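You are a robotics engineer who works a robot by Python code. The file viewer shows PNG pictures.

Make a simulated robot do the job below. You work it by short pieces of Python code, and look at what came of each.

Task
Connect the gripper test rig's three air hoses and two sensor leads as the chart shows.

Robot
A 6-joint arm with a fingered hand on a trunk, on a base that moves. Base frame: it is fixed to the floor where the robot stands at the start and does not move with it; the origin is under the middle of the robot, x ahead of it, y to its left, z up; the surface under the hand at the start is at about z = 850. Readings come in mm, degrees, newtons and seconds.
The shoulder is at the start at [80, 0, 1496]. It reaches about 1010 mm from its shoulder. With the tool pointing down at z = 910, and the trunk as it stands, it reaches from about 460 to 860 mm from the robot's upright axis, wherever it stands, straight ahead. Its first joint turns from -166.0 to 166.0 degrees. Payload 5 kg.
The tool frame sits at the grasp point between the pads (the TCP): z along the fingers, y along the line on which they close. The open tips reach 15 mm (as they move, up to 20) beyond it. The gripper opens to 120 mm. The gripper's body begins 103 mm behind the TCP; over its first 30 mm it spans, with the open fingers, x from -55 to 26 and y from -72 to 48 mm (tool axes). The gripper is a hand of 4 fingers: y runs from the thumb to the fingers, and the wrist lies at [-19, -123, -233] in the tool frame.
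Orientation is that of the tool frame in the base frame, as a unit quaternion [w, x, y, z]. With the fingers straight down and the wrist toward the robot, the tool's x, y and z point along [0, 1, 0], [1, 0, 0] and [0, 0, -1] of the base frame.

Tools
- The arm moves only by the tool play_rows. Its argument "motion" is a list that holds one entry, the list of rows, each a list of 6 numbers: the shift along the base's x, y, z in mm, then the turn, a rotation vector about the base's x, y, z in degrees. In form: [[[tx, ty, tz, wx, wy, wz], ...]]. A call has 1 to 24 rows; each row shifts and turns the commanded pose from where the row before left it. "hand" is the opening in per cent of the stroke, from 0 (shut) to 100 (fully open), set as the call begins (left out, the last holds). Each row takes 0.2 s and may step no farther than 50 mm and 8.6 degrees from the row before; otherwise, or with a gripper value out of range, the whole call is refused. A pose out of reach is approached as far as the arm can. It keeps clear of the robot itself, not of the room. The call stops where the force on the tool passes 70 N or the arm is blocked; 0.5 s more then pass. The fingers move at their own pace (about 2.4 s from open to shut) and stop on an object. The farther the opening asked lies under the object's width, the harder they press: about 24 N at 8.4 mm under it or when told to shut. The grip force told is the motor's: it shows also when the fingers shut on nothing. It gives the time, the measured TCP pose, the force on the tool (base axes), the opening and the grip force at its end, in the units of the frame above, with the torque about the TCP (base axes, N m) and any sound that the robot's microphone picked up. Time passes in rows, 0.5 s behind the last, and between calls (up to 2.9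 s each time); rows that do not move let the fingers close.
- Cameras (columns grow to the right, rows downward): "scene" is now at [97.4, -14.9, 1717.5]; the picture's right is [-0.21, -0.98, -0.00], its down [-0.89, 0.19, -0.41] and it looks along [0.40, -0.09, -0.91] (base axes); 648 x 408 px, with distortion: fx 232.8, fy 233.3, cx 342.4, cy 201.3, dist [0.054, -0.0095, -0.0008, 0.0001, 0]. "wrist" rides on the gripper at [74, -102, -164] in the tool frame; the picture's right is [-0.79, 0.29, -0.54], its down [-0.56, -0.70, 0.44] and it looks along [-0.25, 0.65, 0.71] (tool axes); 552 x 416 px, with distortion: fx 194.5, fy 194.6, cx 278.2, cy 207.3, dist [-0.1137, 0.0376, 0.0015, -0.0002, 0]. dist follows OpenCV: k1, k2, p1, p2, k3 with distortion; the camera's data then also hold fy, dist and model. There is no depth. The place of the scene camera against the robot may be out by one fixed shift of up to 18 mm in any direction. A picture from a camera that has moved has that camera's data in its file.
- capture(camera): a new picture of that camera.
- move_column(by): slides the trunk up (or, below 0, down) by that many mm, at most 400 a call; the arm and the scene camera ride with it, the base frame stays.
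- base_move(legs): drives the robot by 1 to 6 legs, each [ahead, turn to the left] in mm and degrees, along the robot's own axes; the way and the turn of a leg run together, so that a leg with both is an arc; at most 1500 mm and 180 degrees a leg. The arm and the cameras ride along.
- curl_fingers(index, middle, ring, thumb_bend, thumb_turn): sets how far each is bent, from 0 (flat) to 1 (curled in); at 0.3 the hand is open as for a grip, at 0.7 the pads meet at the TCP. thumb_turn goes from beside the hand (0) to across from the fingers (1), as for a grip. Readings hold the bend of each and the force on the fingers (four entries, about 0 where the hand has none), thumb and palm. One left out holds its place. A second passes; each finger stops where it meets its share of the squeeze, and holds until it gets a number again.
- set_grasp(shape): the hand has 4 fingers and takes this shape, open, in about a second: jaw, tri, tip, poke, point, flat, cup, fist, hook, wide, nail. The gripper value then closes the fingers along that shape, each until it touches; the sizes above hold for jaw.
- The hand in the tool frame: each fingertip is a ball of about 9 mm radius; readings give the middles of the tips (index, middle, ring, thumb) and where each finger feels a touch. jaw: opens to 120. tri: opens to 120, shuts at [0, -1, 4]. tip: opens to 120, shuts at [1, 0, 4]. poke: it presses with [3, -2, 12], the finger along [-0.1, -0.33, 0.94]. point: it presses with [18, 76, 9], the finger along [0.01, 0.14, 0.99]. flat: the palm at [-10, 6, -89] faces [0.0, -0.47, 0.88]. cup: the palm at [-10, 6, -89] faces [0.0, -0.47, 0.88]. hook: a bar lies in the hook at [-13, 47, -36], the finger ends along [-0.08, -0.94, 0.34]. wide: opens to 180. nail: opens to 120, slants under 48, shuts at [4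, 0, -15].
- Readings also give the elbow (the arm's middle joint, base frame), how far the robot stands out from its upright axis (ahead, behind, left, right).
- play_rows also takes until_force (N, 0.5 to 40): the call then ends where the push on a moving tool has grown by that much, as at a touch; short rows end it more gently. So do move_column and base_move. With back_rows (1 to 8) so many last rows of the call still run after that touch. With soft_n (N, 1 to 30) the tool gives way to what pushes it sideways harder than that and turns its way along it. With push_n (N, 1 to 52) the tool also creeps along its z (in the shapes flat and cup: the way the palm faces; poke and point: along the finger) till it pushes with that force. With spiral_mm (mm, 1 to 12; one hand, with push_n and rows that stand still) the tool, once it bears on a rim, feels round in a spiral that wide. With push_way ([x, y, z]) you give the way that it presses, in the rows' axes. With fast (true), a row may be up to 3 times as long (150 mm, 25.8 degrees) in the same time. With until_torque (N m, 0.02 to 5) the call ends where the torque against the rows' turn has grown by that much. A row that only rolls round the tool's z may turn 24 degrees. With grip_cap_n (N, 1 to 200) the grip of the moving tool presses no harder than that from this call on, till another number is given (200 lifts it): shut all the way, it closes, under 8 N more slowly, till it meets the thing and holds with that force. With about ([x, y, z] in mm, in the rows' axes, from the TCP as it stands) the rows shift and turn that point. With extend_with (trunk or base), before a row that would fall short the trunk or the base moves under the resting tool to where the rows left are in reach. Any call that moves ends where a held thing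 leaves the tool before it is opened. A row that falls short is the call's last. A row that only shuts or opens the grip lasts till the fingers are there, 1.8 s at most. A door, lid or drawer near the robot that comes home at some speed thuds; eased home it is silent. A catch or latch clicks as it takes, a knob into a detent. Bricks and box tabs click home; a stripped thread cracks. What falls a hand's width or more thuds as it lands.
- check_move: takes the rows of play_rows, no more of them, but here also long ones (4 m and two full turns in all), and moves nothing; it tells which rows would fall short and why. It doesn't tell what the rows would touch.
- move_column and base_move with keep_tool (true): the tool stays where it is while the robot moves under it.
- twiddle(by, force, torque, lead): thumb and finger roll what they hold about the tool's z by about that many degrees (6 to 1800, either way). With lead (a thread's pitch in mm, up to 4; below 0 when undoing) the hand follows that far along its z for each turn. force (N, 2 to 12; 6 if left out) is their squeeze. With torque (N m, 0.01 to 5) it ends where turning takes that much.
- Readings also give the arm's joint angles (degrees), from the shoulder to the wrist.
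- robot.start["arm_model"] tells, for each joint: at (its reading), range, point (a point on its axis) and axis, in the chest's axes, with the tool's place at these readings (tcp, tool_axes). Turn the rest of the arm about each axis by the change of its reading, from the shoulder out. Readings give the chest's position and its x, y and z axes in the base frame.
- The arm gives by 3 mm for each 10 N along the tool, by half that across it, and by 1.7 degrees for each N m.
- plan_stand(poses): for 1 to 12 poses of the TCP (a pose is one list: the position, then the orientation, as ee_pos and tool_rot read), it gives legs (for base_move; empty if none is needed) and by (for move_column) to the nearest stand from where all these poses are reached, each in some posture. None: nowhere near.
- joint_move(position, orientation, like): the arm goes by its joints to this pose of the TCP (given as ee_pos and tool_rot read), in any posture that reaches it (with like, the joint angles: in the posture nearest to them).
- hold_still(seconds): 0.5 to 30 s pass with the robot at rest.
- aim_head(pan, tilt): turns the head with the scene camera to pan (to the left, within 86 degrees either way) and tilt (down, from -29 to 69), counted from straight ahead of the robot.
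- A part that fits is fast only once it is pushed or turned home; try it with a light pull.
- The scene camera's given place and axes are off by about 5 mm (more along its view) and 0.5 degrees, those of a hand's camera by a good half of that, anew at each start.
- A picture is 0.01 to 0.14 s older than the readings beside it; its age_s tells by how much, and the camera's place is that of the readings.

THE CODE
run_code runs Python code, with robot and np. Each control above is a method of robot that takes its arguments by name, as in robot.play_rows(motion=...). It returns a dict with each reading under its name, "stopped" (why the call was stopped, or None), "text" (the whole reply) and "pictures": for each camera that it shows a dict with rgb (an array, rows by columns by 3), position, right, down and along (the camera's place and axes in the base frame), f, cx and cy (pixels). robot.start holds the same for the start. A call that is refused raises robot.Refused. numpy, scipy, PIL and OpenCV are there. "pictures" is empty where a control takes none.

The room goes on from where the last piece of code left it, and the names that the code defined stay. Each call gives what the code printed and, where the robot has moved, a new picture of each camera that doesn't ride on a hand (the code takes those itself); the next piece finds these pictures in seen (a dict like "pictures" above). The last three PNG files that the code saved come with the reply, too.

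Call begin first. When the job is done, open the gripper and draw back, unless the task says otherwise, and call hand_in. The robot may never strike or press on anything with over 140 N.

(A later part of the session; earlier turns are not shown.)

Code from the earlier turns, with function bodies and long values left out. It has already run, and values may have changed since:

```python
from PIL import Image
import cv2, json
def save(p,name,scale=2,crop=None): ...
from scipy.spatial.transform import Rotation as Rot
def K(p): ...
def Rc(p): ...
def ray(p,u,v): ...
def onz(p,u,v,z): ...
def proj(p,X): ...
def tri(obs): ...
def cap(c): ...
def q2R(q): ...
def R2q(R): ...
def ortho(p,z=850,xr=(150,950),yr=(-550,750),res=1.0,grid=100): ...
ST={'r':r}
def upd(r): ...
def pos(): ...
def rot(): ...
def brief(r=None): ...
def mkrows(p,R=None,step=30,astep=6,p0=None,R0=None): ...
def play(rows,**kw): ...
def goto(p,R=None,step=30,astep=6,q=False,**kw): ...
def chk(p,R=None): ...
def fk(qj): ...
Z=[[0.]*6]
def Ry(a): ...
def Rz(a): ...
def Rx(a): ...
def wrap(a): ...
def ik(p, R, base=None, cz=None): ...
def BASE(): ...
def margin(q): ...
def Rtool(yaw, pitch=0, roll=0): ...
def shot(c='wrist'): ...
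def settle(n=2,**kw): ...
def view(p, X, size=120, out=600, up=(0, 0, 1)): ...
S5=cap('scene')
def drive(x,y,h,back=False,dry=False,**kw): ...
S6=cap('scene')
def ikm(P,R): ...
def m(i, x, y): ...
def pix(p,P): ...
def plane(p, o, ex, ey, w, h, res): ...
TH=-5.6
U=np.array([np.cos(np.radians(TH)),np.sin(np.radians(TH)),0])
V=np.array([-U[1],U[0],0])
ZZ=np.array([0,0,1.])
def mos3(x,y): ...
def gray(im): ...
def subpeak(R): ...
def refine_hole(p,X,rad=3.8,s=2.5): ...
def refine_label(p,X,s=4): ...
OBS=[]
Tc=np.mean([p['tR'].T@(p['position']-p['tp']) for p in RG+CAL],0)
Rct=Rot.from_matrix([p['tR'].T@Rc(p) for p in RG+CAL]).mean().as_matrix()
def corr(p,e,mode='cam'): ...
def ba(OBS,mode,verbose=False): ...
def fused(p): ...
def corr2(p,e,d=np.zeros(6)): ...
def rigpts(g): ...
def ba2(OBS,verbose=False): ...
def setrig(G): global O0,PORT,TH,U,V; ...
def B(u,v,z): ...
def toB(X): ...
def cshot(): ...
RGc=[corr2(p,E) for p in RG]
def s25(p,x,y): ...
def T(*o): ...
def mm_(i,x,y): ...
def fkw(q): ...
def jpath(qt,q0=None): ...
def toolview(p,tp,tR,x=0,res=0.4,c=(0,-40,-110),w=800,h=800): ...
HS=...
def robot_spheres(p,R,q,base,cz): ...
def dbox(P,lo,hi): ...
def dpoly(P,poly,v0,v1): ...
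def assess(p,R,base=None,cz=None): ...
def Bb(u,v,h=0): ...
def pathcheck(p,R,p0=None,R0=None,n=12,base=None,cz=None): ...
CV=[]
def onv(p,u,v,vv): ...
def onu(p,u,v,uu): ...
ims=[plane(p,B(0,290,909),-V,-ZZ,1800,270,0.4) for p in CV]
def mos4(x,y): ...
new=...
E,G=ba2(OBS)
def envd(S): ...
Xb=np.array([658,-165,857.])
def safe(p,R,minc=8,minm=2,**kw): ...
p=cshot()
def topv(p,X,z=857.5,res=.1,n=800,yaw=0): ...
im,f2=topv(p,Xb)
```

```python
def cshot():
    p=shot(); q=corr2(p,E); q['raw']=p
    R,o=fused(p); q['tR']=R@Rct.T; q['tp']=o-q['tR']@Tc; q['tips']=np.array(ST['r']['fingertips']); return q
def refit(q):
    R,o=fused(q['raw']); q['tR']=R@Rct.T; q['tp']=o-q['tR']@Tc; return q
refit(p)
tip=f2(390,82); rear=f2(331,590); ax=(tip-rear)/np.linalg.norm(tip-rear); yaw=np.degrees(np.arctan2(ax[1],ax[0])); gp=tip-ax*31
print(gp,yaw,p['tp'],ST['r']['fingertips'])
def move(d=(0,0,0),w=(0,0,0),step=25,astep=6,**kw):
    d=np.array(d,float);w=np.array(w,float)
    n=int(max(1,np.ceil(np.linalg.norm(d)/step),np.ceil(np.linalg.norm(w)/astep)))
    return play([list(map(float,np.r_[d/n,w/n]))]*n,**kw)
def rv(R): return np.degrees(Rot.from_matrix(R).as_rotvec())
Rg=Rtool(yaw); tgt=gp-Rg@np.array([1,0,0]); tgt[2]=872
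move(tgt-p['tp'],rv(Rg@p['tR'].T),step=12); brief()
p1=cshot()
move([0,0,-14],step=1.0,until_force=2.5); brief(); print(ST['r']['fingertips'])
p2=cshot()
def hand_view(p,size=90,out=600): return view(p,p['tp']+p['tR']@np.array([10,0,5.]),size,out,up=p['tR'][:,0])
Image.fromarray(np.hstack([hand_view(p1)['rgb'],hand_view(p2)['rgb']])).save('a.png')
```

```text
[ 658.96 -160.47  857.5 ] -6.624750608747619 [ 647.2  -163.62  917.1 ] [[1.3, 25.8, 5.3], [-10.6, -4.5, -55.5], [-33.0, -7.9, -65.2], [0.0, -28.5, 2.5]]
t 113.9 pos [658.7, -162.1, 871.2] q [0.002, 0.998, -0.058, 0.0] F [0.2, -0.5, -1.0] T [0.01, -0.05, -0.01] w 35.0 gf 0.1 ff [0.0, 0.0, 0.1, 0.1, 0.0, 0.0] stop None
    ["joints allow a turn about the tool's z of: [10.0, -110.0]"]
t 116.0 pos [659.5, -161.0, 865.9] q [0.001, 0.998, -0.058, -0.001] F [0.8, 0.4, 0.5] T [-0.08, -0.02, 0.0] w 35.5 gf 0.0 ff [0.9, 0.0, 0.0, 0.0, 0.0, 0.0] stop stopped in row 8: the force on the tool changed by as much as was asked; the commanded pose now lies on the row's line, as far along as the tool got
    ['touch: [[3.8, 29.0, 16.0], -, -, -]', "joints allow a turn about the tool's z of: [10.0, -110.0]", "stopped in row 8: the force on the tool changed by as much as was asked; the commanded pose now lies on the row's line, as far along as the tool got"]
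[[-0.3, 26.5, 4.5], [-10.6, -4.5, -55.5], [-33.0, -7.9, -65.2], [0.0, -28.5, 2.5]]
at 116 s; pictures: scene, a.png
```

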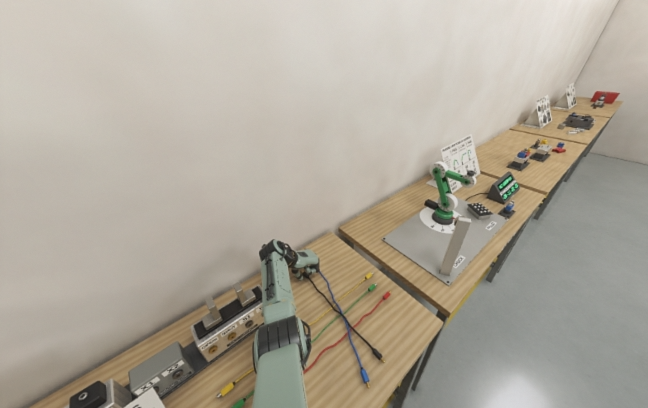

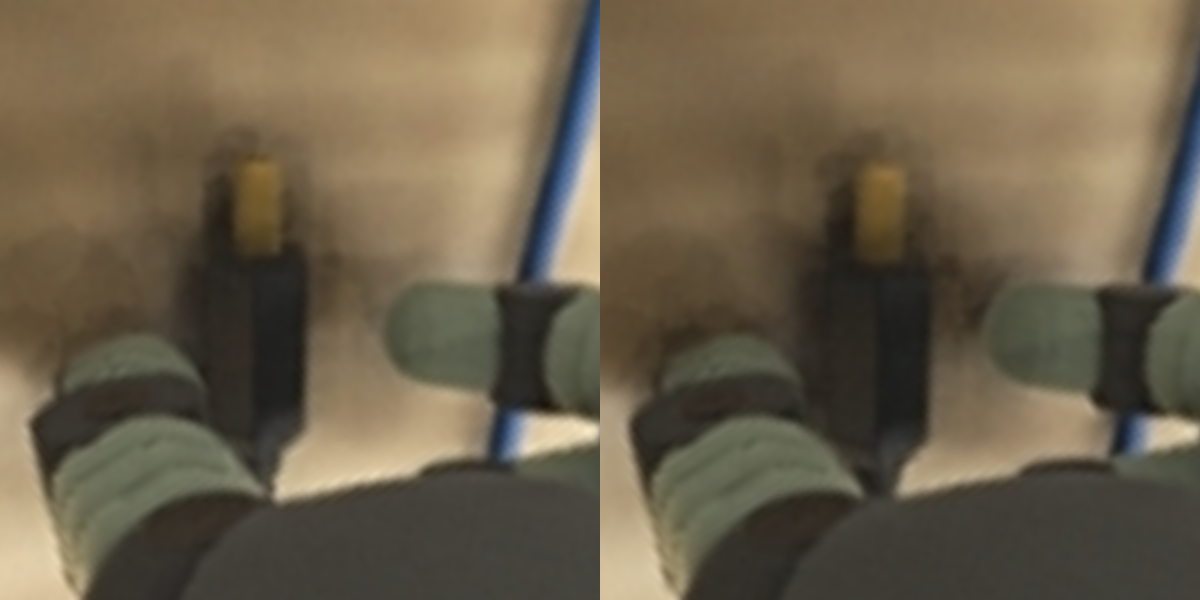

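```python
def info():
    r=ST['r']; print('  tips',r['fingertips'][0],r['fingertips'][3],'touch',r.get('touch'))
move([0,0,0],-2.5*Rg[:,0]); 
play(Z*8,hand=0,grip_cap_n=7,push_n=2); brief(); info()
p3=cshot()
play(Z*3,hand=0,grip_cap_n=15); brief(); info()
p4=cshot()
Image.fromarray(np.hstack([hand_view(p3)['rgb'],hand_view(p4)['rgb']])).save('a.png')
```

```text
t 119.5 pos [660.1, -160.5, 865.8] q [0.021, 0.998, -0.059, 0.001] F [-0.7, 1.4, 1.8] T [0.01, -0.02, -0.01] w 9.2 gf 4.9 ff [2.8, 0.1, 0.0, 0.0, 3.1, 0.0] stop None
    ['mean force: [-0.04, -0.11, 1.41]', 'touch: [[1.9, 7.3, 6.3], -, -, [0.7, -7.8, 6.0]]', "joints allow a turn about the tool's z of: [10.0, -110.0]"]
  tips [2.7, 11.9, 3.5] [0.5, -11.8, 3.6] touch [[1.9, 7.3, 6.3], None, None, [0.7, -7.8, 6.0]]
t 120.3 pos [660.1, -160.5, 865.7] q [0.021, 0.998, -0.059, 0.001] F [0.4, 0.5, 2.1] T [-0.04, 0.0, -0.01] w 9.4 gf 4.8 ff [2.9, 0.0, 0.1, 0.0, 3.0, 0.0] stop None
    ['mean force: [-0.28, 0.02, 2.2]', 'touch: [[1.8, 7.3, 6.3], -, -, [0.7, -7.9, 5.3]]', "joints allow a turn about the tool's z of: [10.0, -110.0]"]
  tips [2.7, 11.9, 3.5] [-0.2, -11.2, 2.7] touch [[1.8, 7.3, 6.3], None, None, [0.7, -7.9, 5.3]]
at 120 s; pictures: scene, a.png
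```

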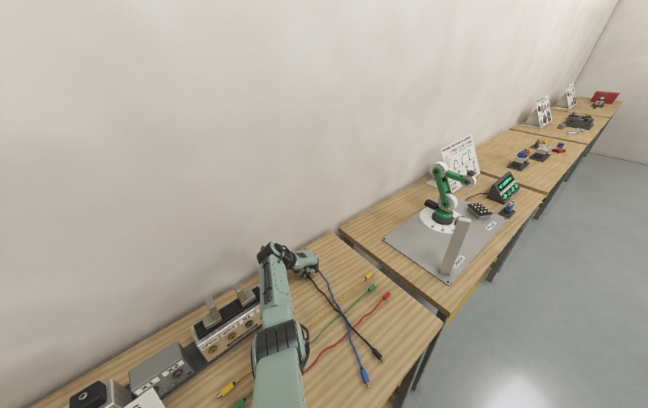

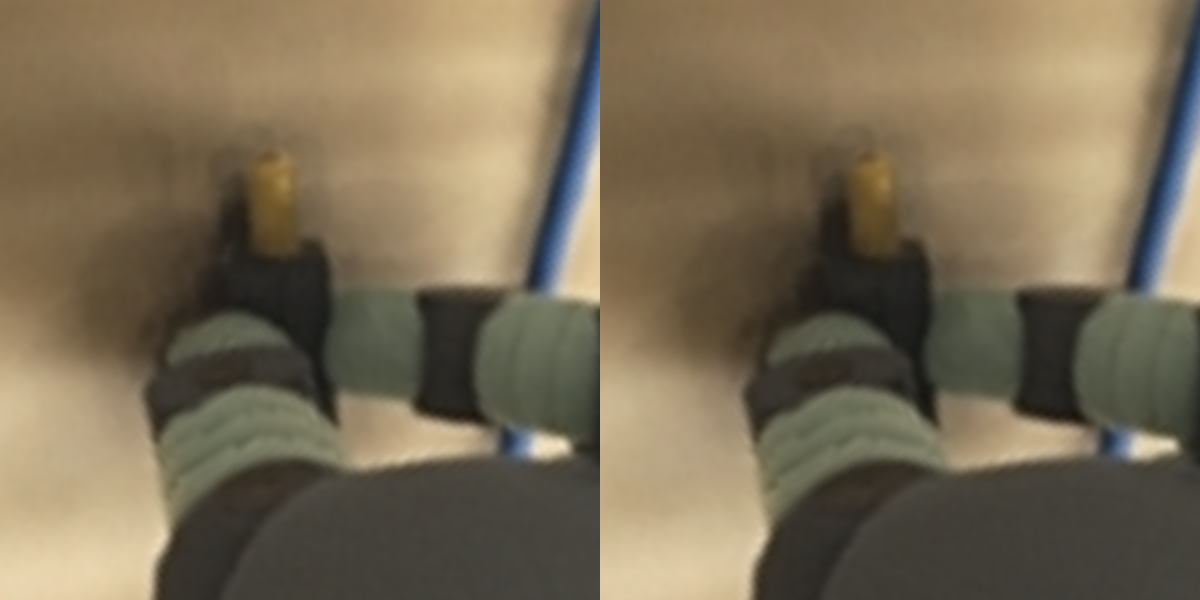

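```python
play(Z*6,hand=0,grip_cap_n=30); brief(); info(); print(ST['r']['bend'])
p5=cshot()
Image.fromarray(np.hstack([hand_view(p4)['rgb'],hand_view(p5)['rgb']])).save('a.png')
```

```text
t 121.6 pos [660.0, -160.5, 865.7] q [0.021, 0.998, -0.058, 0.0] F [0.6, -0.4, 2.5] T [0.02, 0.0, 0.01] w 9.6 gf 4.9 ff [3.0, 0.0, 0.0, 0.0, 2.7, 0.0] stop None
    ['mean force: [-0.23, -0.17, 2.15]', 'touch: [[1.9, 6.6, 6.7], -, -, [0.1, -8.4, 5.1]]', "joints allow a turn about the tool's z of: [10.0, -110.0]"]
  tips [3.1, 10.1, 4.4] [0.6, -12.0, 2.4] touch [[1.9, 6.6, 6.7], None, None, [0.1, -8.4, 5.1]]
[0.69, 0.96, 0.97, 0.67, 1.0]
at 122 s; pictures: scene, a.png
```

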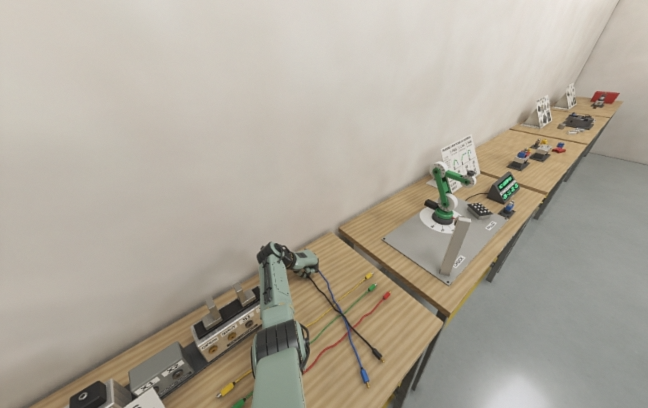

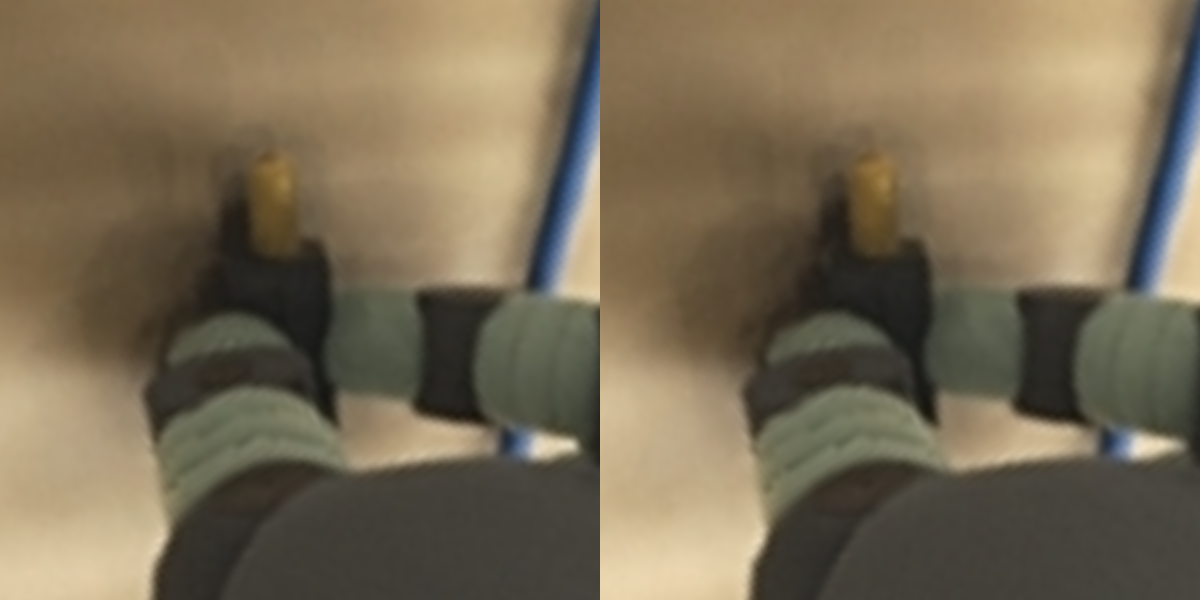

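```python
move([0,0,8],step=2); brief(); info()
p6=cshot()
play(Z*5); brief(); info()
p7=cshot()
Image.fromarray(np.hstack([hand_view(p6)['rgb'],hand_view(p7)['rgb']])).save('a.png')
```

```text
t 122.9 pos [659.4, -160.9, 873.7] q [0.021, 0.998, -0.059, -0.001] F [1.3, 0.7, 0.3] T [0.04, -0.02, -0.03] w 6.3 gf 4.7 ff [0.0, 0.1, 0.0, 0.0, 0.7, 0.0] stop None
    ['touch: [-, -, -, [1.5, -2.8, 6.7]]', "joints allow a turn about the tool's z of: [10.0, -110.0]"]
  tips [3.0, 6.2, 4.6] [1.4, -9.1, 2.6] touch [None, None, None, [1.5, -2.8, 6.7]]
t 124.4 pos [660.4, -161.8, 876.3] q [0.022, 0.998, -0.059, 0.001] F [0.2, 0.2, 5.7] T [0.01, -0.02, -0.03] w 0.2 gf 6.6 ff [0.0, 0.1, 0.1, 0.0, 0.0, 0.0] stop None
    ['mean force: [-0.15, -0.02, 1.55]', "joints allow a turn about the tool's z of: [10.0, -110.0]"]
  tips [3.3, 6.0, 4.3] [0.1, -7.5, 3.4] touch None
at 124 s; pictures: scene, a.png
```

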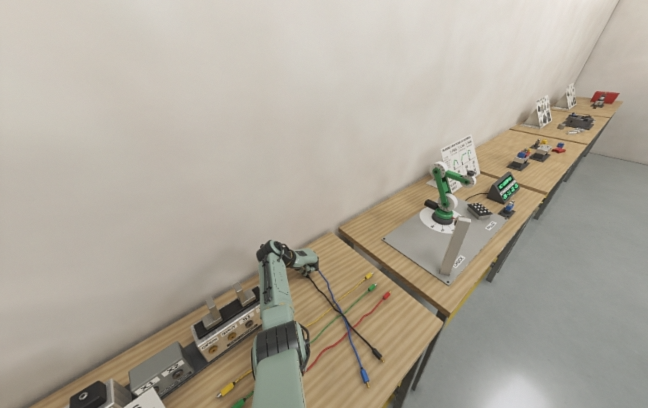

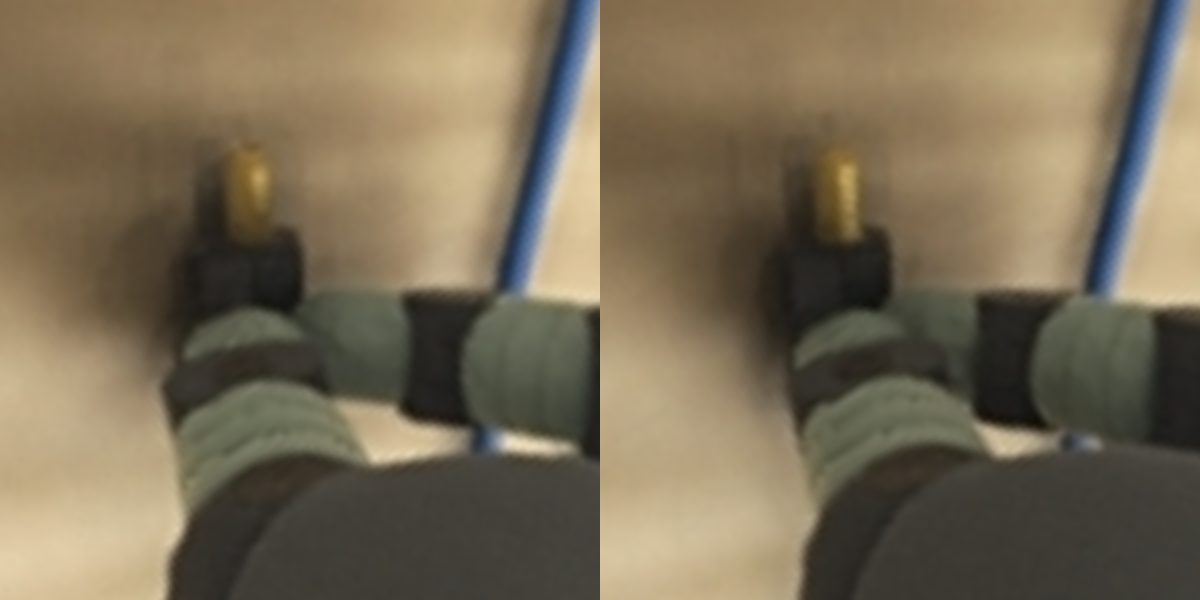

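```python
move([0,0,30],2.5*Rg[:,0],step=8,hand=25); 
upd(robot.set_grasp(shape='nail')); play(Z,hand=25); settle(3); brief(); info()
p=cshot()
im,f2=topv(p,gp); 
Image.fromarray(np.hstack([im,hand_view(p,120,800)['rgb']])).save('a.png')
```

```text
t 130.5 pos [660.5, -160.8, 902.7] q [0.002, 0.998, -0.058, 0.001] F [-0.1, -0.4, 0.6] T [0.0, -0.01, 0.01] w 29.6 gf 0.0 ff [0.0, 0.1, 0.0, 0.0, 0.0, 0.0] stop None
    ['mean force: [-0.16, -0.28, 0.2]', "joints allow a turn about the tool's z of: [20.0, -110.0]"]
  tips [3.8, 24.2, -14.8] [3.3, -24.9, -16.3] touch None
at 131 s; pictures: scene, a.png
```

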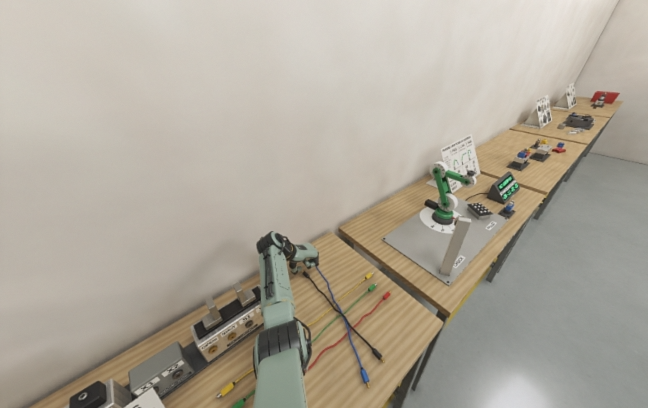

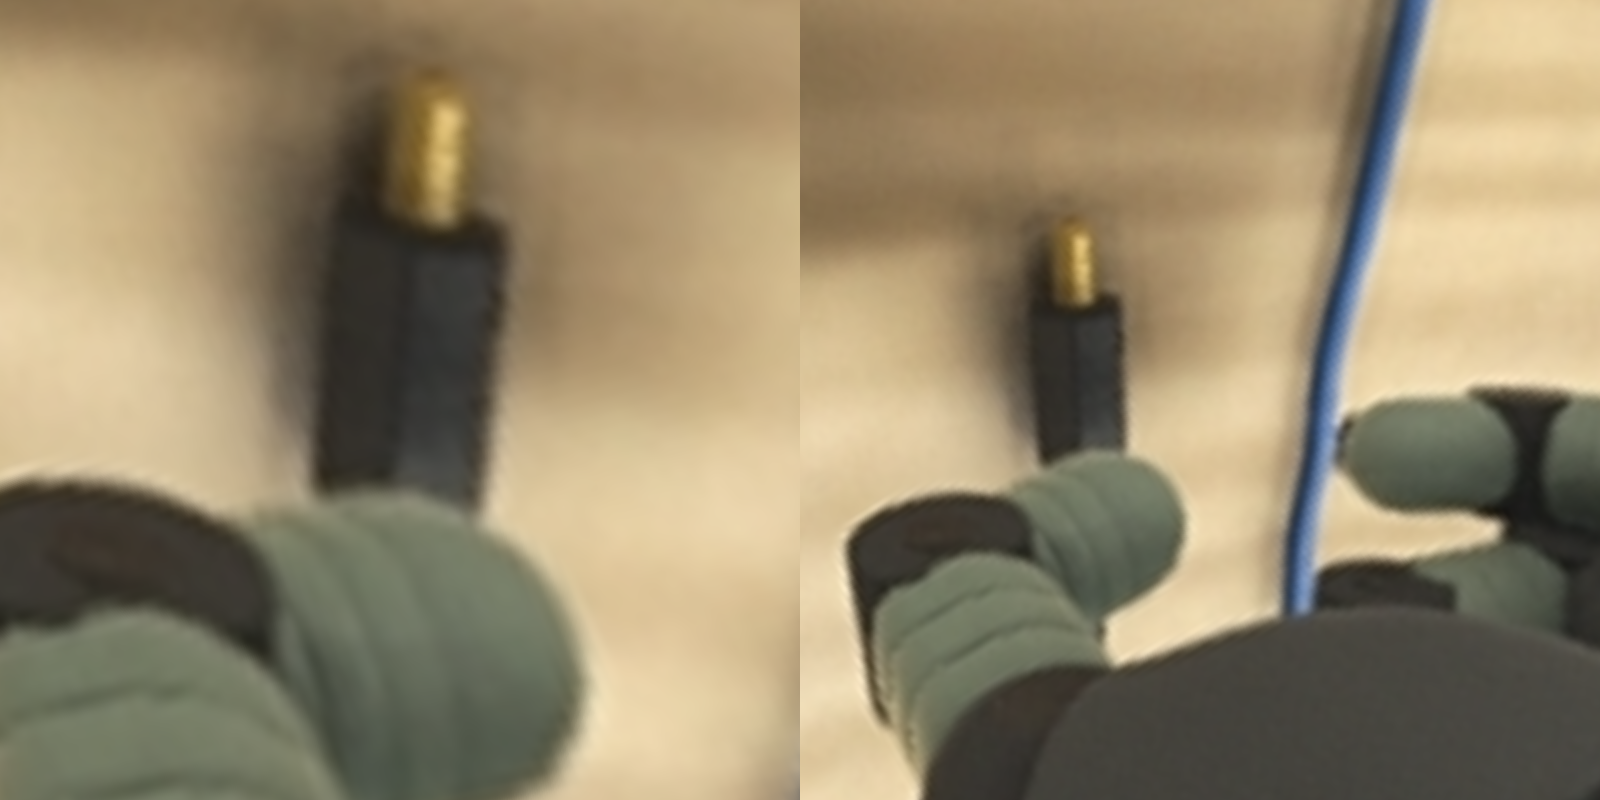

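```python
tip=f2(432,68); rear=f2(398,480); ax=(tip-rear)/np.linalg.norm(tip-rear); yaw=np.degrees(np.arctan2(ax[1],ax[0])); gp=tip-ax*30
print(gp,yaw)
Rg=Rtool(yaw); tgt=gp-Rg@np.array([3.7,-0.3,0]); tgt[2]=853
move(tgt-p['tp'],rv(Rg@p['tR'].T),step=12); brief()
p1=cshot()
move([0,0,-16],step=1.0,until_force=2.5); brief(); info()
p2=cshot()
def hand_view(p,size=90,out=600,c=(12,0,-12)): return view(p,p['tp']+p['tR']@np.array(c,float),size,out,up=p['tR'][:,0])
Image.fromarray(np.hstack([hand_view(p1)['rgb'],hand_view(p2)['rgb']])).save('a.png')
```

```text
[ 662.21 -161.26  857.5 ] -4.717602504561701
t 132.0 pos [657.2, -158.9, 852.0] q [-0.002, 0.999, -0.041, -0.001] F [-0.5, 0.1, 0.4] T [0.0, 0.0, 0.02] w 29.6 gf 0.0 ff [0.0, 0.0, 0.0, 0.1, 0.0, 0.1] stop None
    ["joints allow a turn about the tool's z of: [10.0, -100.0]"]
t 134.8 pos [659.2, -160.5, 844.7] q [-0.002, 0.999, -0.041, 0.0] F [1.0, 0.5, 1.6] T [-0.06, -0.01, 0.01] w 29.5 gf 0.1 ff [1.5, 0.1, 0.0, 0.1, 0.0, 0.1] stop stopped in row 12: the force on the tool changed by as much as was asked; the commanded pose now lies on the row's line, as far along as the tool got
    ['touch: [[7.5, 18.5, -5.7], -, -, -]', "joints allow a turn about the tool's z of: [10.0, -100.0]", "stopped in row 12: the force on the tool changed by as much as was asked; the commanded pose now lies on the row's line, as far along as the tool got"]
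  tips [3.8, 24.2, -14.8] [3.3, -24.9, -16.3] touch [[7.5, 18.5, -5.7], None, None, None]
at 135 s; pictures: scene, a.png
```

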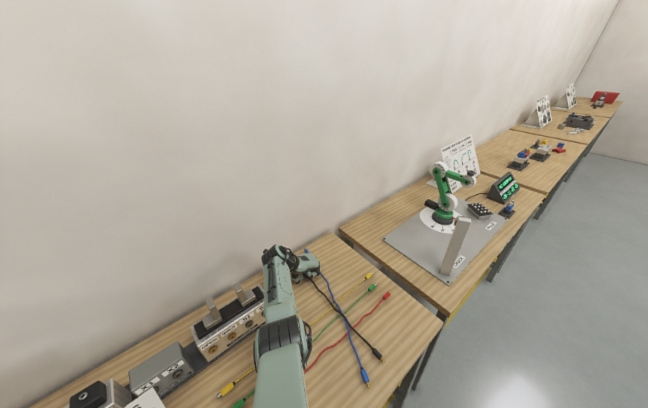

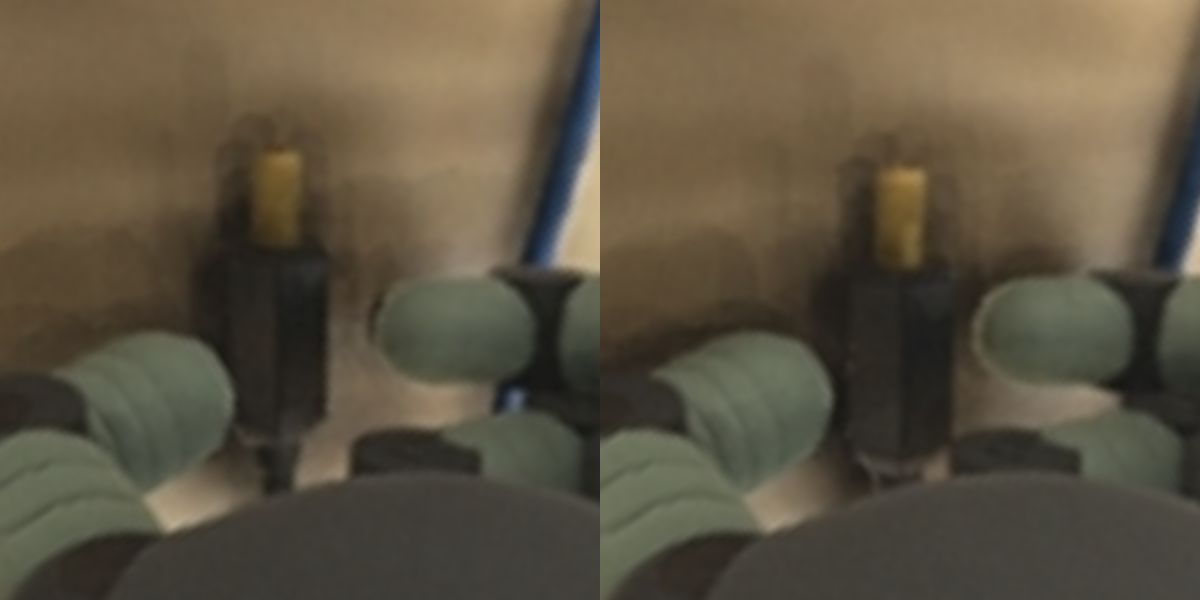

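```python
play(Z*2,push_n=3); brief(); info()
play(Z*8,hand=0,grip_cap_n=7,push_n=3); brief(); info(); print(ST['r']['bend'])
p3=cshot()
play(Z*6,hand=0,grip_cap_n=25); brief(); info()
p4=cshot()
Image.fromarray(np.hstack([hand_view(p3)['rgb'],hand_view(p4)['rgb']])).save('a.png')
```

```text
t 135.3 pos [657.6, -160.0, 845.9] q [-0.001, 0.999, -0.041, 0.0] F [0.6, -0.1, 3.6] T [-0.05, -0.03, 0.02] w 30.2 gf 0.1 ff [2.8, 0.1, 0.1, 0.0, 0.0, 0.1] stop None
    ['mean force: [-0.44, 0.36, 2.53]', 'touch: [[8.0, 20.1, -5.1], -, -, -]', "joints allow a turn about the tool's z of: [0.0, -100.0]"]
  tips [3.4, 24.5, -15.3] [3.3, -24.9, -16.3] touch [[8.0, 20.1, -5.1], None, None, None]
t 138.1 pos [657.7, -160.4, 843.2] q [-0.002, 0.999, -0.041, 0.0] F [0.2, 0.3, 2.9] T [-0.02, -0.02, 0.0] w 12.5 gf 6.6 ff [8.4, 0.0, 0.1, 0.0, 6.1, 0.0] stop None
    ['mean force: [-0.72, -0.19, 2.28]', 'touch: [[5.7, 8.2, -12.5], -, -, [3.1, -11.1, -13.6]]', "joints allow a turn about the tool's z of: [0.0, -100.0]"]
  tips [4.8, 12.9, -14.8] [3.4, -17.9, -16.4] touch [[5.7, 8.2, -12.5], None, None, [3.1, -11.1, -13.6]]
[0.74, 1.0, 1.0, 0.48, 1.0]
t 139.6 pos [659.3, -159.7, 844.0] q [-0.002, 0.999, -0.041, -0.001] F [-0.2, 0.4, 3.7] T [0.03, -0.03, 0.05] w 9.5 gf 24.2 ff [23.2, 0.0, 0.0, 0.1, 23.1, 0.0] stop None
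    ['mean force: [-0.29, 0.59, 3.63]', 'touch: [[3.6, 6.8, -14.2], -, -, [2.1, -11.3, -13.7]]', "joints allow a turn about the tool's z of: [0.0, -100.0]"]
  tips [5.1, 11.5, -14.6] [1.7, -17.0, -17.3] touch [[3.6, 6.8, -14.2], None, None, [2.1, -11.3, -13.7]]
at 140 s; pictures: scene, a.png
```

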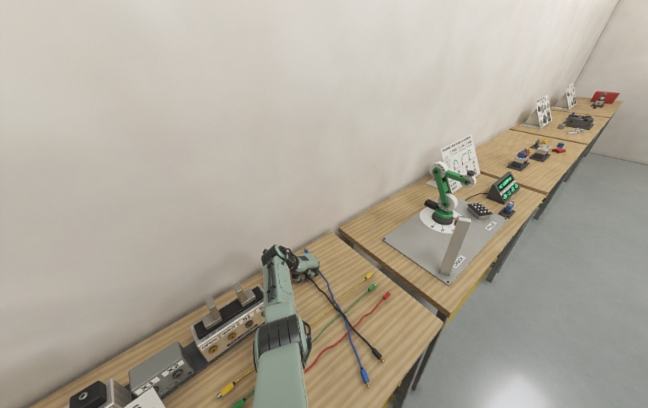

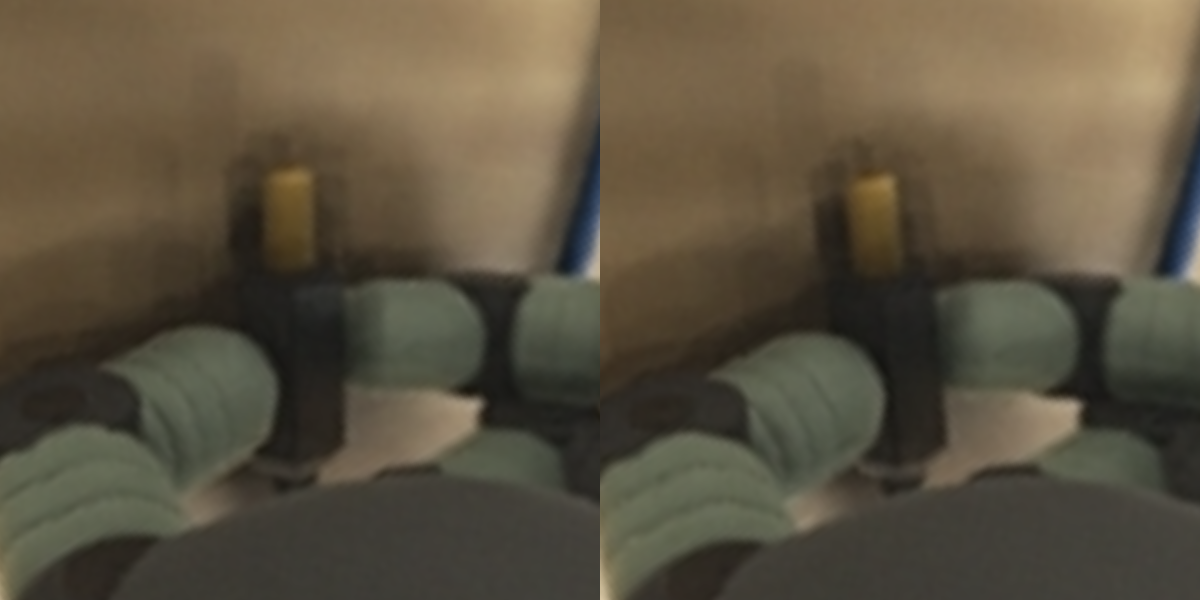

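```python
move([0,0,16],step=4); brief(); info()
p5=cshot()
move([-25,0,45],step=8); settle(); brief(); info()
p6=cshot()
Image.fromarray(np.hstack([hand_view(p5)['rgb'],hand_view(p6)['rgb']])).save('a.png')
upd(robot.aim_head(pan=-35,tilt=45)); s=cap('scene'); Image.fromarray(view(s,pos(),250,800)['rgb']).save('b.png')
```

```text
t 140.8 pos [658.2, -160.8, 858.0] q [-0.002, 0.999, -0.041, -0.001] F [-0.4, 0.2, 0.0] T [0.02, -0.04, -0.03] w 9.4 gf 24.6 ff [20.6, 0.1, 0.0, 0.0, 19.2, 0.0] stop None
    ['touch: [[5.1, 6.6, -14.4], -, -, [2.8, -11.4, -12.9]]', "joints allow a turn about the tool's z of: [10.0, -100.0]"]
  tips [5.1, 11.5, -14.6] [2.9, -17.0, -16.8] touch [[5.1, 6.6, -14.4], None, None, [2.8, -11.4, -12.9]]
t 143.5 pos [635.1, -160.4, 902.2] q [-0.002, 0.999, -0.041, -0.001] F [0.1, 0.3, -0.6] T [0.01, 0.02, 0.02] w 9.4 gf 23.4 ff [20.2, 0.0, 0.1, 0.1, 18.7, 0.0] stop None
    ['mean force: [-0.02, 0.0, -0.06]', 'touch: [[5.0, 7.3, -14.0], -, -, [2.6, -11.5, -11.6]]', "joints allow a turn about the tool's z of: [30.0, -120.0]"]
  tips [5.1, 11.5, -14.6] [2.9, -17.0, -16.8] touch [[5.0, 7.3, -14.0], None, None, [2.6, -11.5, -11.6]]
at 145 s; pictures: scene, a.png, b.png
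```

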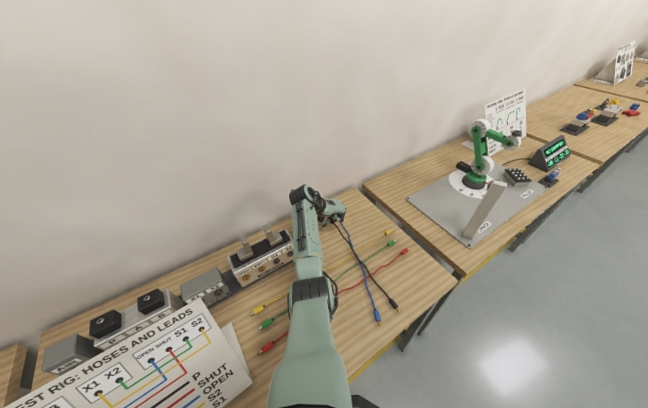

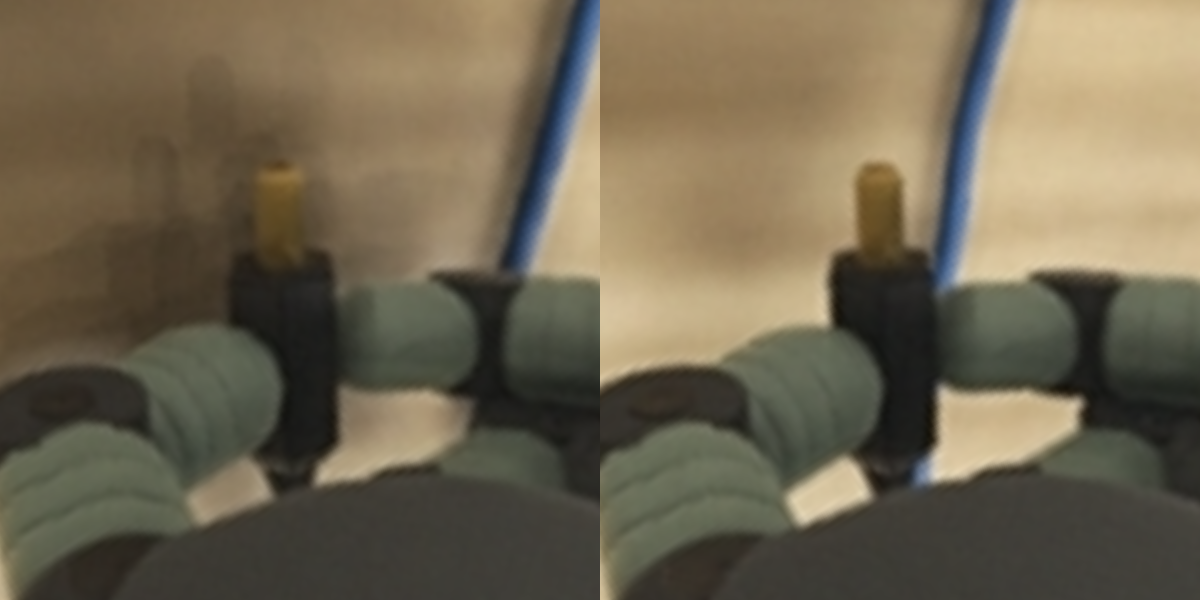

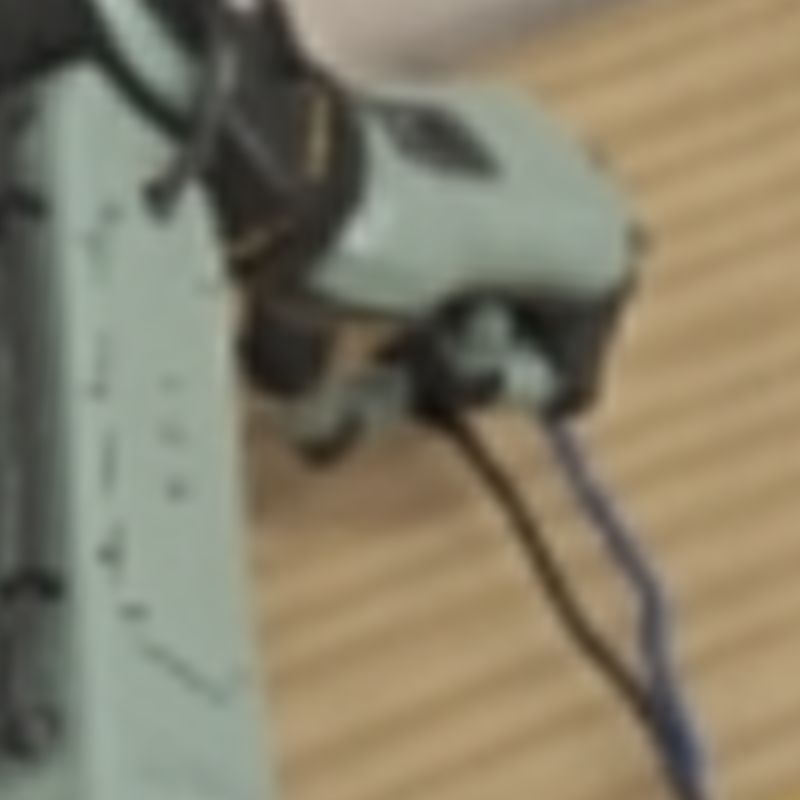

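```python
import time
# camera pose in the tool frame (calibrated)
def toolcam(p):
    q=dict(p); q['position']=Tc+Rct@E[:3]; R=Rct@Rot.from_rotvec(np.radians(E[3:])).as_matrix(); q['right'],q['down'],q['along']=R.T; return q
def inhand_img(p,z=-13,res=.1,n=700,c=(12,-2)):
    q=toolcam(p); o=np.array([c[0],c[1],z],float); ex=np.array([0,1.,0]); ey=np.array([-1.,0,0])
    im=plane(q,o,ex,ey,500,n,res).copy()
    im=np.clip(255*(im/255.)**0.65,0,255).astype(np.uint8)
    for g in range(-30,60,10):
        y=int(round((n-1)/2-(g-c[0])/res)); x=int(round(249.5+(g-c[1])/res))
        cv2.line(im,(0,y),(14,y),(255,0,0),1);cv2.putText(im,str(g),(16,y+4),0,.4,(255,0,0),1)
        cv2.line(im,(x,0),(x,14),(255,0,0),1);cv2.putText(im,str(g),(x-6,26),0,.4,(255,0,0),1)
    return im
def ih(x,y,z=-13,res=.1,n=700,c=(12,-2)): return np.array([c[0]-(y-(n-1)/2)*res,c[1]+(x-249.5)*res,z])
Image.fromarray(np.hstack([inhand_img(q) for q in (p2,p4,p6)])).save('a.png')
print([q['tp'][2] for q in (p2,p3,p4)])
print('green',T(s25(S6,456,650),s25(S5,582,281)),'corner',T(s25(S6,685,595),s25(S5,758,290)),T(s25(S6,447,953),s25(S5,562,452)))
def benchortho(p,z=850,ur=(-450,260),vr=(-550,800),res=1.0,grid=100):
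    w=int((vr[1]-vr[0])/res);h=int((ur[1]-ur[0])/res)
    im=plane(p,B((ur[0]+ur[1])/2,(vr[0]+vr[1])/2,z),-V,-U,w,h,res).copy(); ov=im.copy()
    for g in range(-1000,1500,grid):
        y=int((ur[1]-g)/res);x=int((vr[1]-g)/res)
        cv2.line(ov,(0,y),(w,y),(0,255,255),1);cv2.line(ov,(x,0),(x,h),(0,255,255),1)
    im=cv2.addWeighted(im,.75,ov,.25,0)
    for g in range(-1000,1500,grid):
        y=int((ur[1]-g)/res);x=int((vr[1]-g)/res)
        cv2.putText(im,str(g),(2,y-2),0,.45,(255,0,0),1);cv2.putText(im,str(g),(x+2,12),0,.45,(255,0,0),1)
    return im
Image.fromarray(benchortho(S6,885,vr=(400,1400))).save('b.png')
```

```text
[np.float64(845.339483201881), np.float64(843.5878871301462), np.float64(844.2905380491359)]
green (array([ -35.88, 1097.61,  880.33]), np.float64(1.0)) corner (array([254.29, 806.13, 796.82]), np.float64(0.3)) (array([-413.67,  776.14,  839.25]), np.float64(0.7))
at 145 s; pictures: a.png, b.png
```

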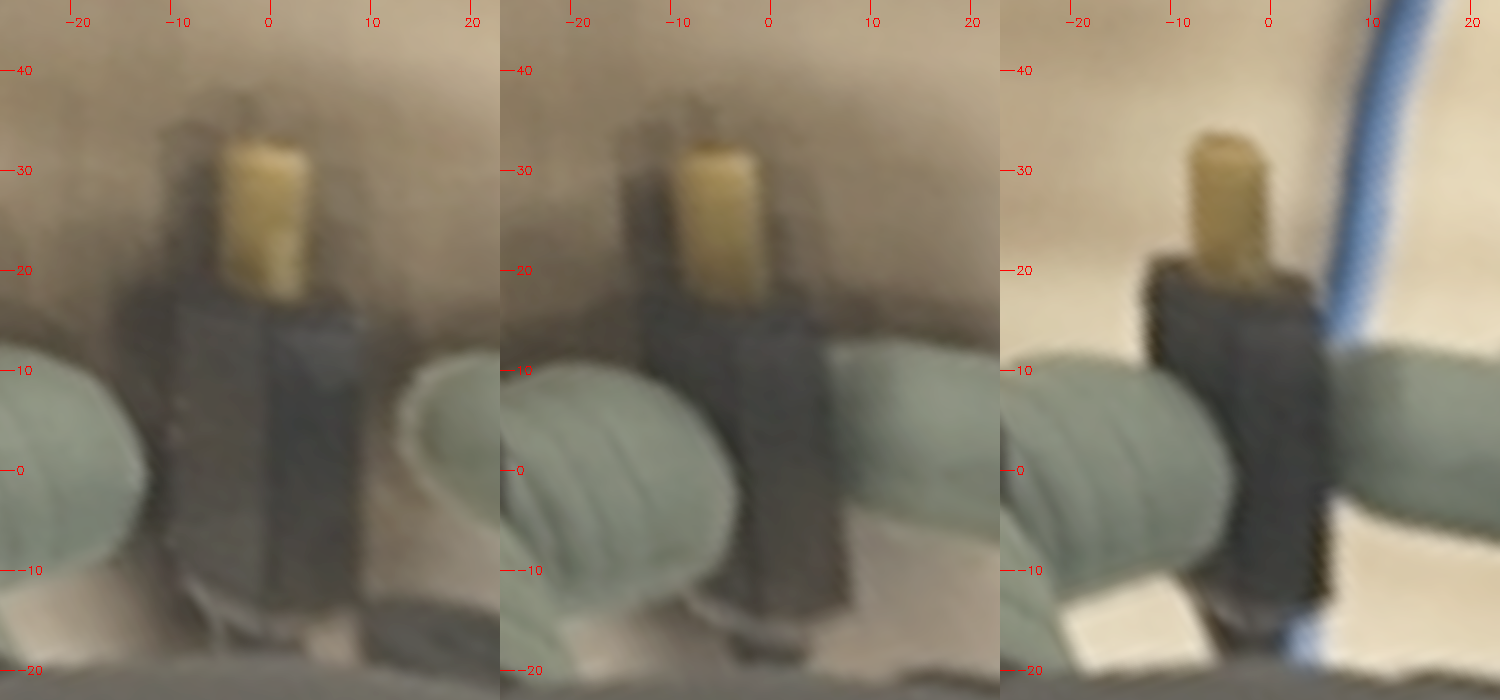

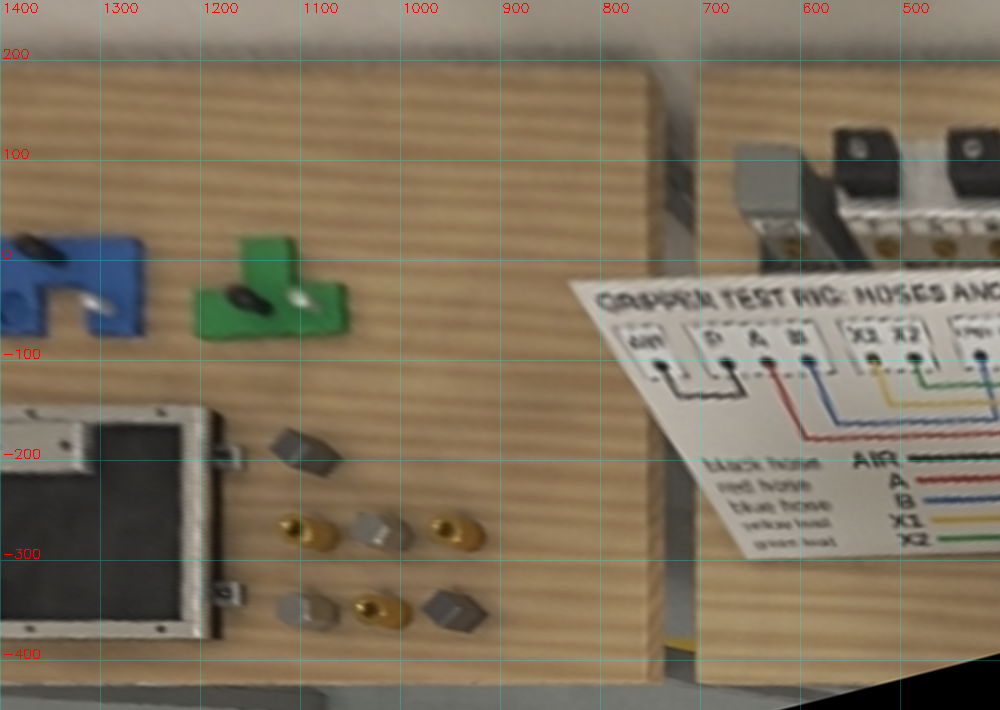

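```python
HS[:10]=np.array([[3,-17,-16,9],[3,-42,-24,11],[4,-45,-42,12],[5,-45,-62,14],[7,-38,-85,17],[8,-28,-110,18],[4,14,-15,9],[5,34,-24,10],[7,50,-46,11],[8,45,-68,11]],float)
print(toB(pos()))
seq=[(B(-40,-215,1020),Rtool(TH,25),1421),(B(-40,-215,1155),Rtool(TH,25),1556),(B(-200,-200,1330),Rtool(TH,70),1556),(B(-150,-50,1630),Rtool(TH,85),1556)]
p0,R0=pos(),rot()
for p_,R,cz in seq: print(pathcheck(p_,R,p0,R0,cz=cz)); p0,R0=p_,R
```

```text
[  52.03 -214.23  902.3 ]
(28, 6, [34, 19, 0, 107, -19, -87, 59], {'table': (59.0, 6)})
(28, 1, [34, 19, 0, 107, -19, -87, 59], {})
(3, 4, [64, -1, 0, 143, 25, -71, 62], {})
(-16, 5, [30, 50, 0, 163, -9, -126, 82], {})
at 145 s; pictures: none, as the robot has not moved
```

```python
seq=[(B(-40,-215,1020),Rtool(TH,25),1421),(B(-40,-215,1155),Rtool(TH,25),1556),(B(-130,-240,1330),Rtool(TH,65),1556),(B(0,-230,1620),Rtool(TH,90),1556)]
p0,R0=pos(),rot()
for p_,R,cz in seq: print(pathcheck(p_,R,p0,R0,cz=cz)); p0,R0=p_,R
safe(*seq[0][:2],step=15); upd(robot.move_column(by=135)); brief()
safe(*seq[2][:2],step=15); settle(); brief(); info()
q1=cshot(); s=cap('scene'); save(s,'b.png',2)
Image.fromarray(np.hstack([inhand_img(q) for q in (p6,q1)])).save('a.png')
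```

```text
(28, 6, [34, 19, 0, 107, -19, -87, 59], {'table': (59.0, 6)})
(28, 1, [34, 19, 0, 107, -19, -87, 59], {})
(13, 3, [55, 10, 0, 133, 15, -74, 65], {})
(13, 2, [41, 42, 0, 125, 4, -77, 89], {})
t 149.4 pos [543.1, -149.9, 1155.1] q [0.012, 0.974, -0.058, 0.219] F [0.4, -0.2, -0.1] T [-0.01, -0.02, 0.01] w 6.4 gf 23.9 ff [23.1, 0.0, 0.0, 0.1, 24.4, 0.0] stop None
    ['touch: [[3.5, 4.6, -10.6], -, -, [3.2, -10.4, -10.2]]']
t 153.3 pos [448.9, -164.7, 1330.8] q [0.031, 0.844, -0.05, 0.533] F [-0.8, -0.1, -0.7] T [0.02, -0.02, 0.02] w 6.2 gf 24.0 ff [24.1, 0.0, 0.0, 0.0, 23.4, 0.0] stop None
    ['mean force: [0.03, -0.11, -0.56]', 'touch: [[1.7, 5.0, -8.8], -, -, [5.3, -9.0, -11.4]]', "joints allow a turn about the tool's z of: [50.0, -170.0]"]
  tips [4.9, 12.7, -14.0] [6.2, -16.3, -17.8] touch [[1.7, 5.0, -8.8], None, None, [5.3, -9.0, -11.4]]
at 154 s; pictures: scene, b.png, a.png
```

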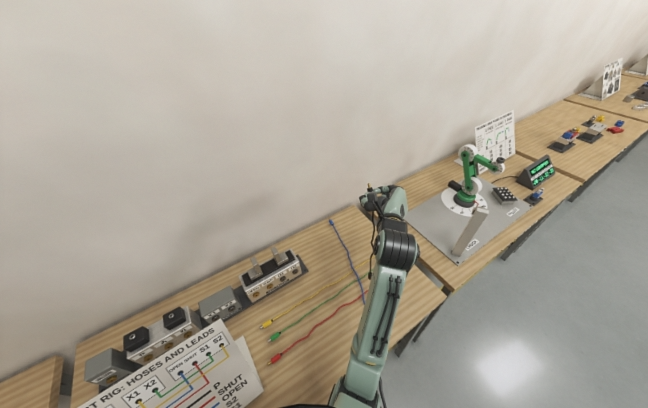

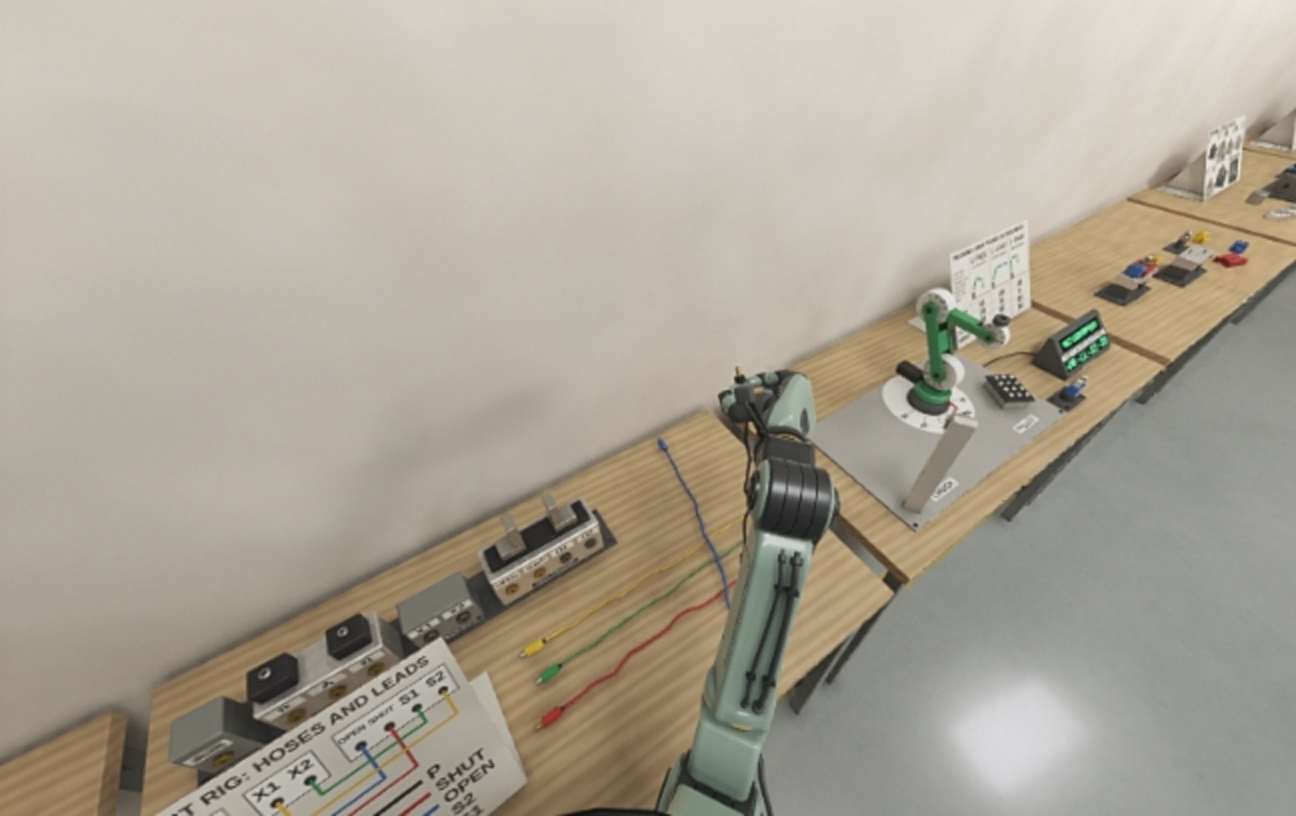

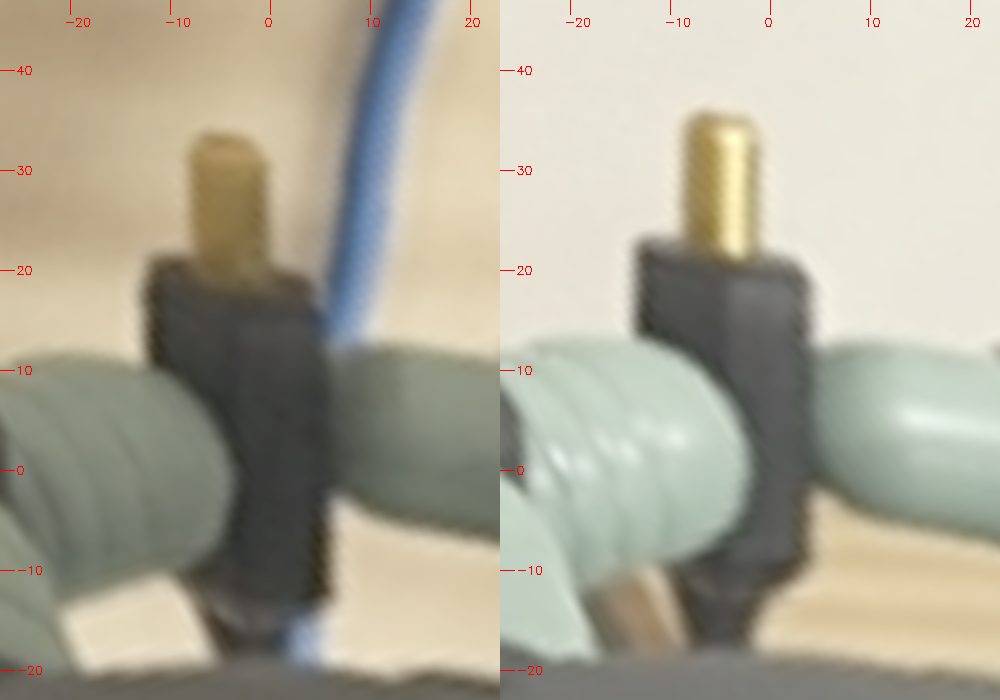

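```python
upd(robot.hold_still(seconds=6)); brief(); info()
q2=cshot(); s=cap('scene')
X=pos()+rot()@np.array([10,0,-12])
Image.fromarray(np.hstack([inhand_img(q1),inhand_img(q2),view(s,X,140,700,up=rot()[:,0])['rgb']])).save('a.png')
print(rot().T@(s['position']-pos()))
```

```text
t 162.8 pos [449.2, -164.8, 1330.6] q [0.031, 0.844, -0.05, 0.533] F [0.2, -0.4, -0.3] T [0.01, -0.02, -0.01] w 6.2 gf 23.9 ff [25.1, 0.1, 0.0, 0.0, 23.3, 0.0] stop None
    ['mean force: [0.11, -0.08, -0.49]', 'touch: [[-0.3, 5.2, -7.2], -, -, [1.9, -8.9, -11.3]]']
  tips [4.9, 12.7, -14.0] [3.6, -16.0, -16.0] touch [[-0.3, 5.2, -7.2], None, None, [1.9, -8.9, -11.3]]
[ 264.58 -350.35 -551.53]
at 163 s; pictures: scene, a.png
```

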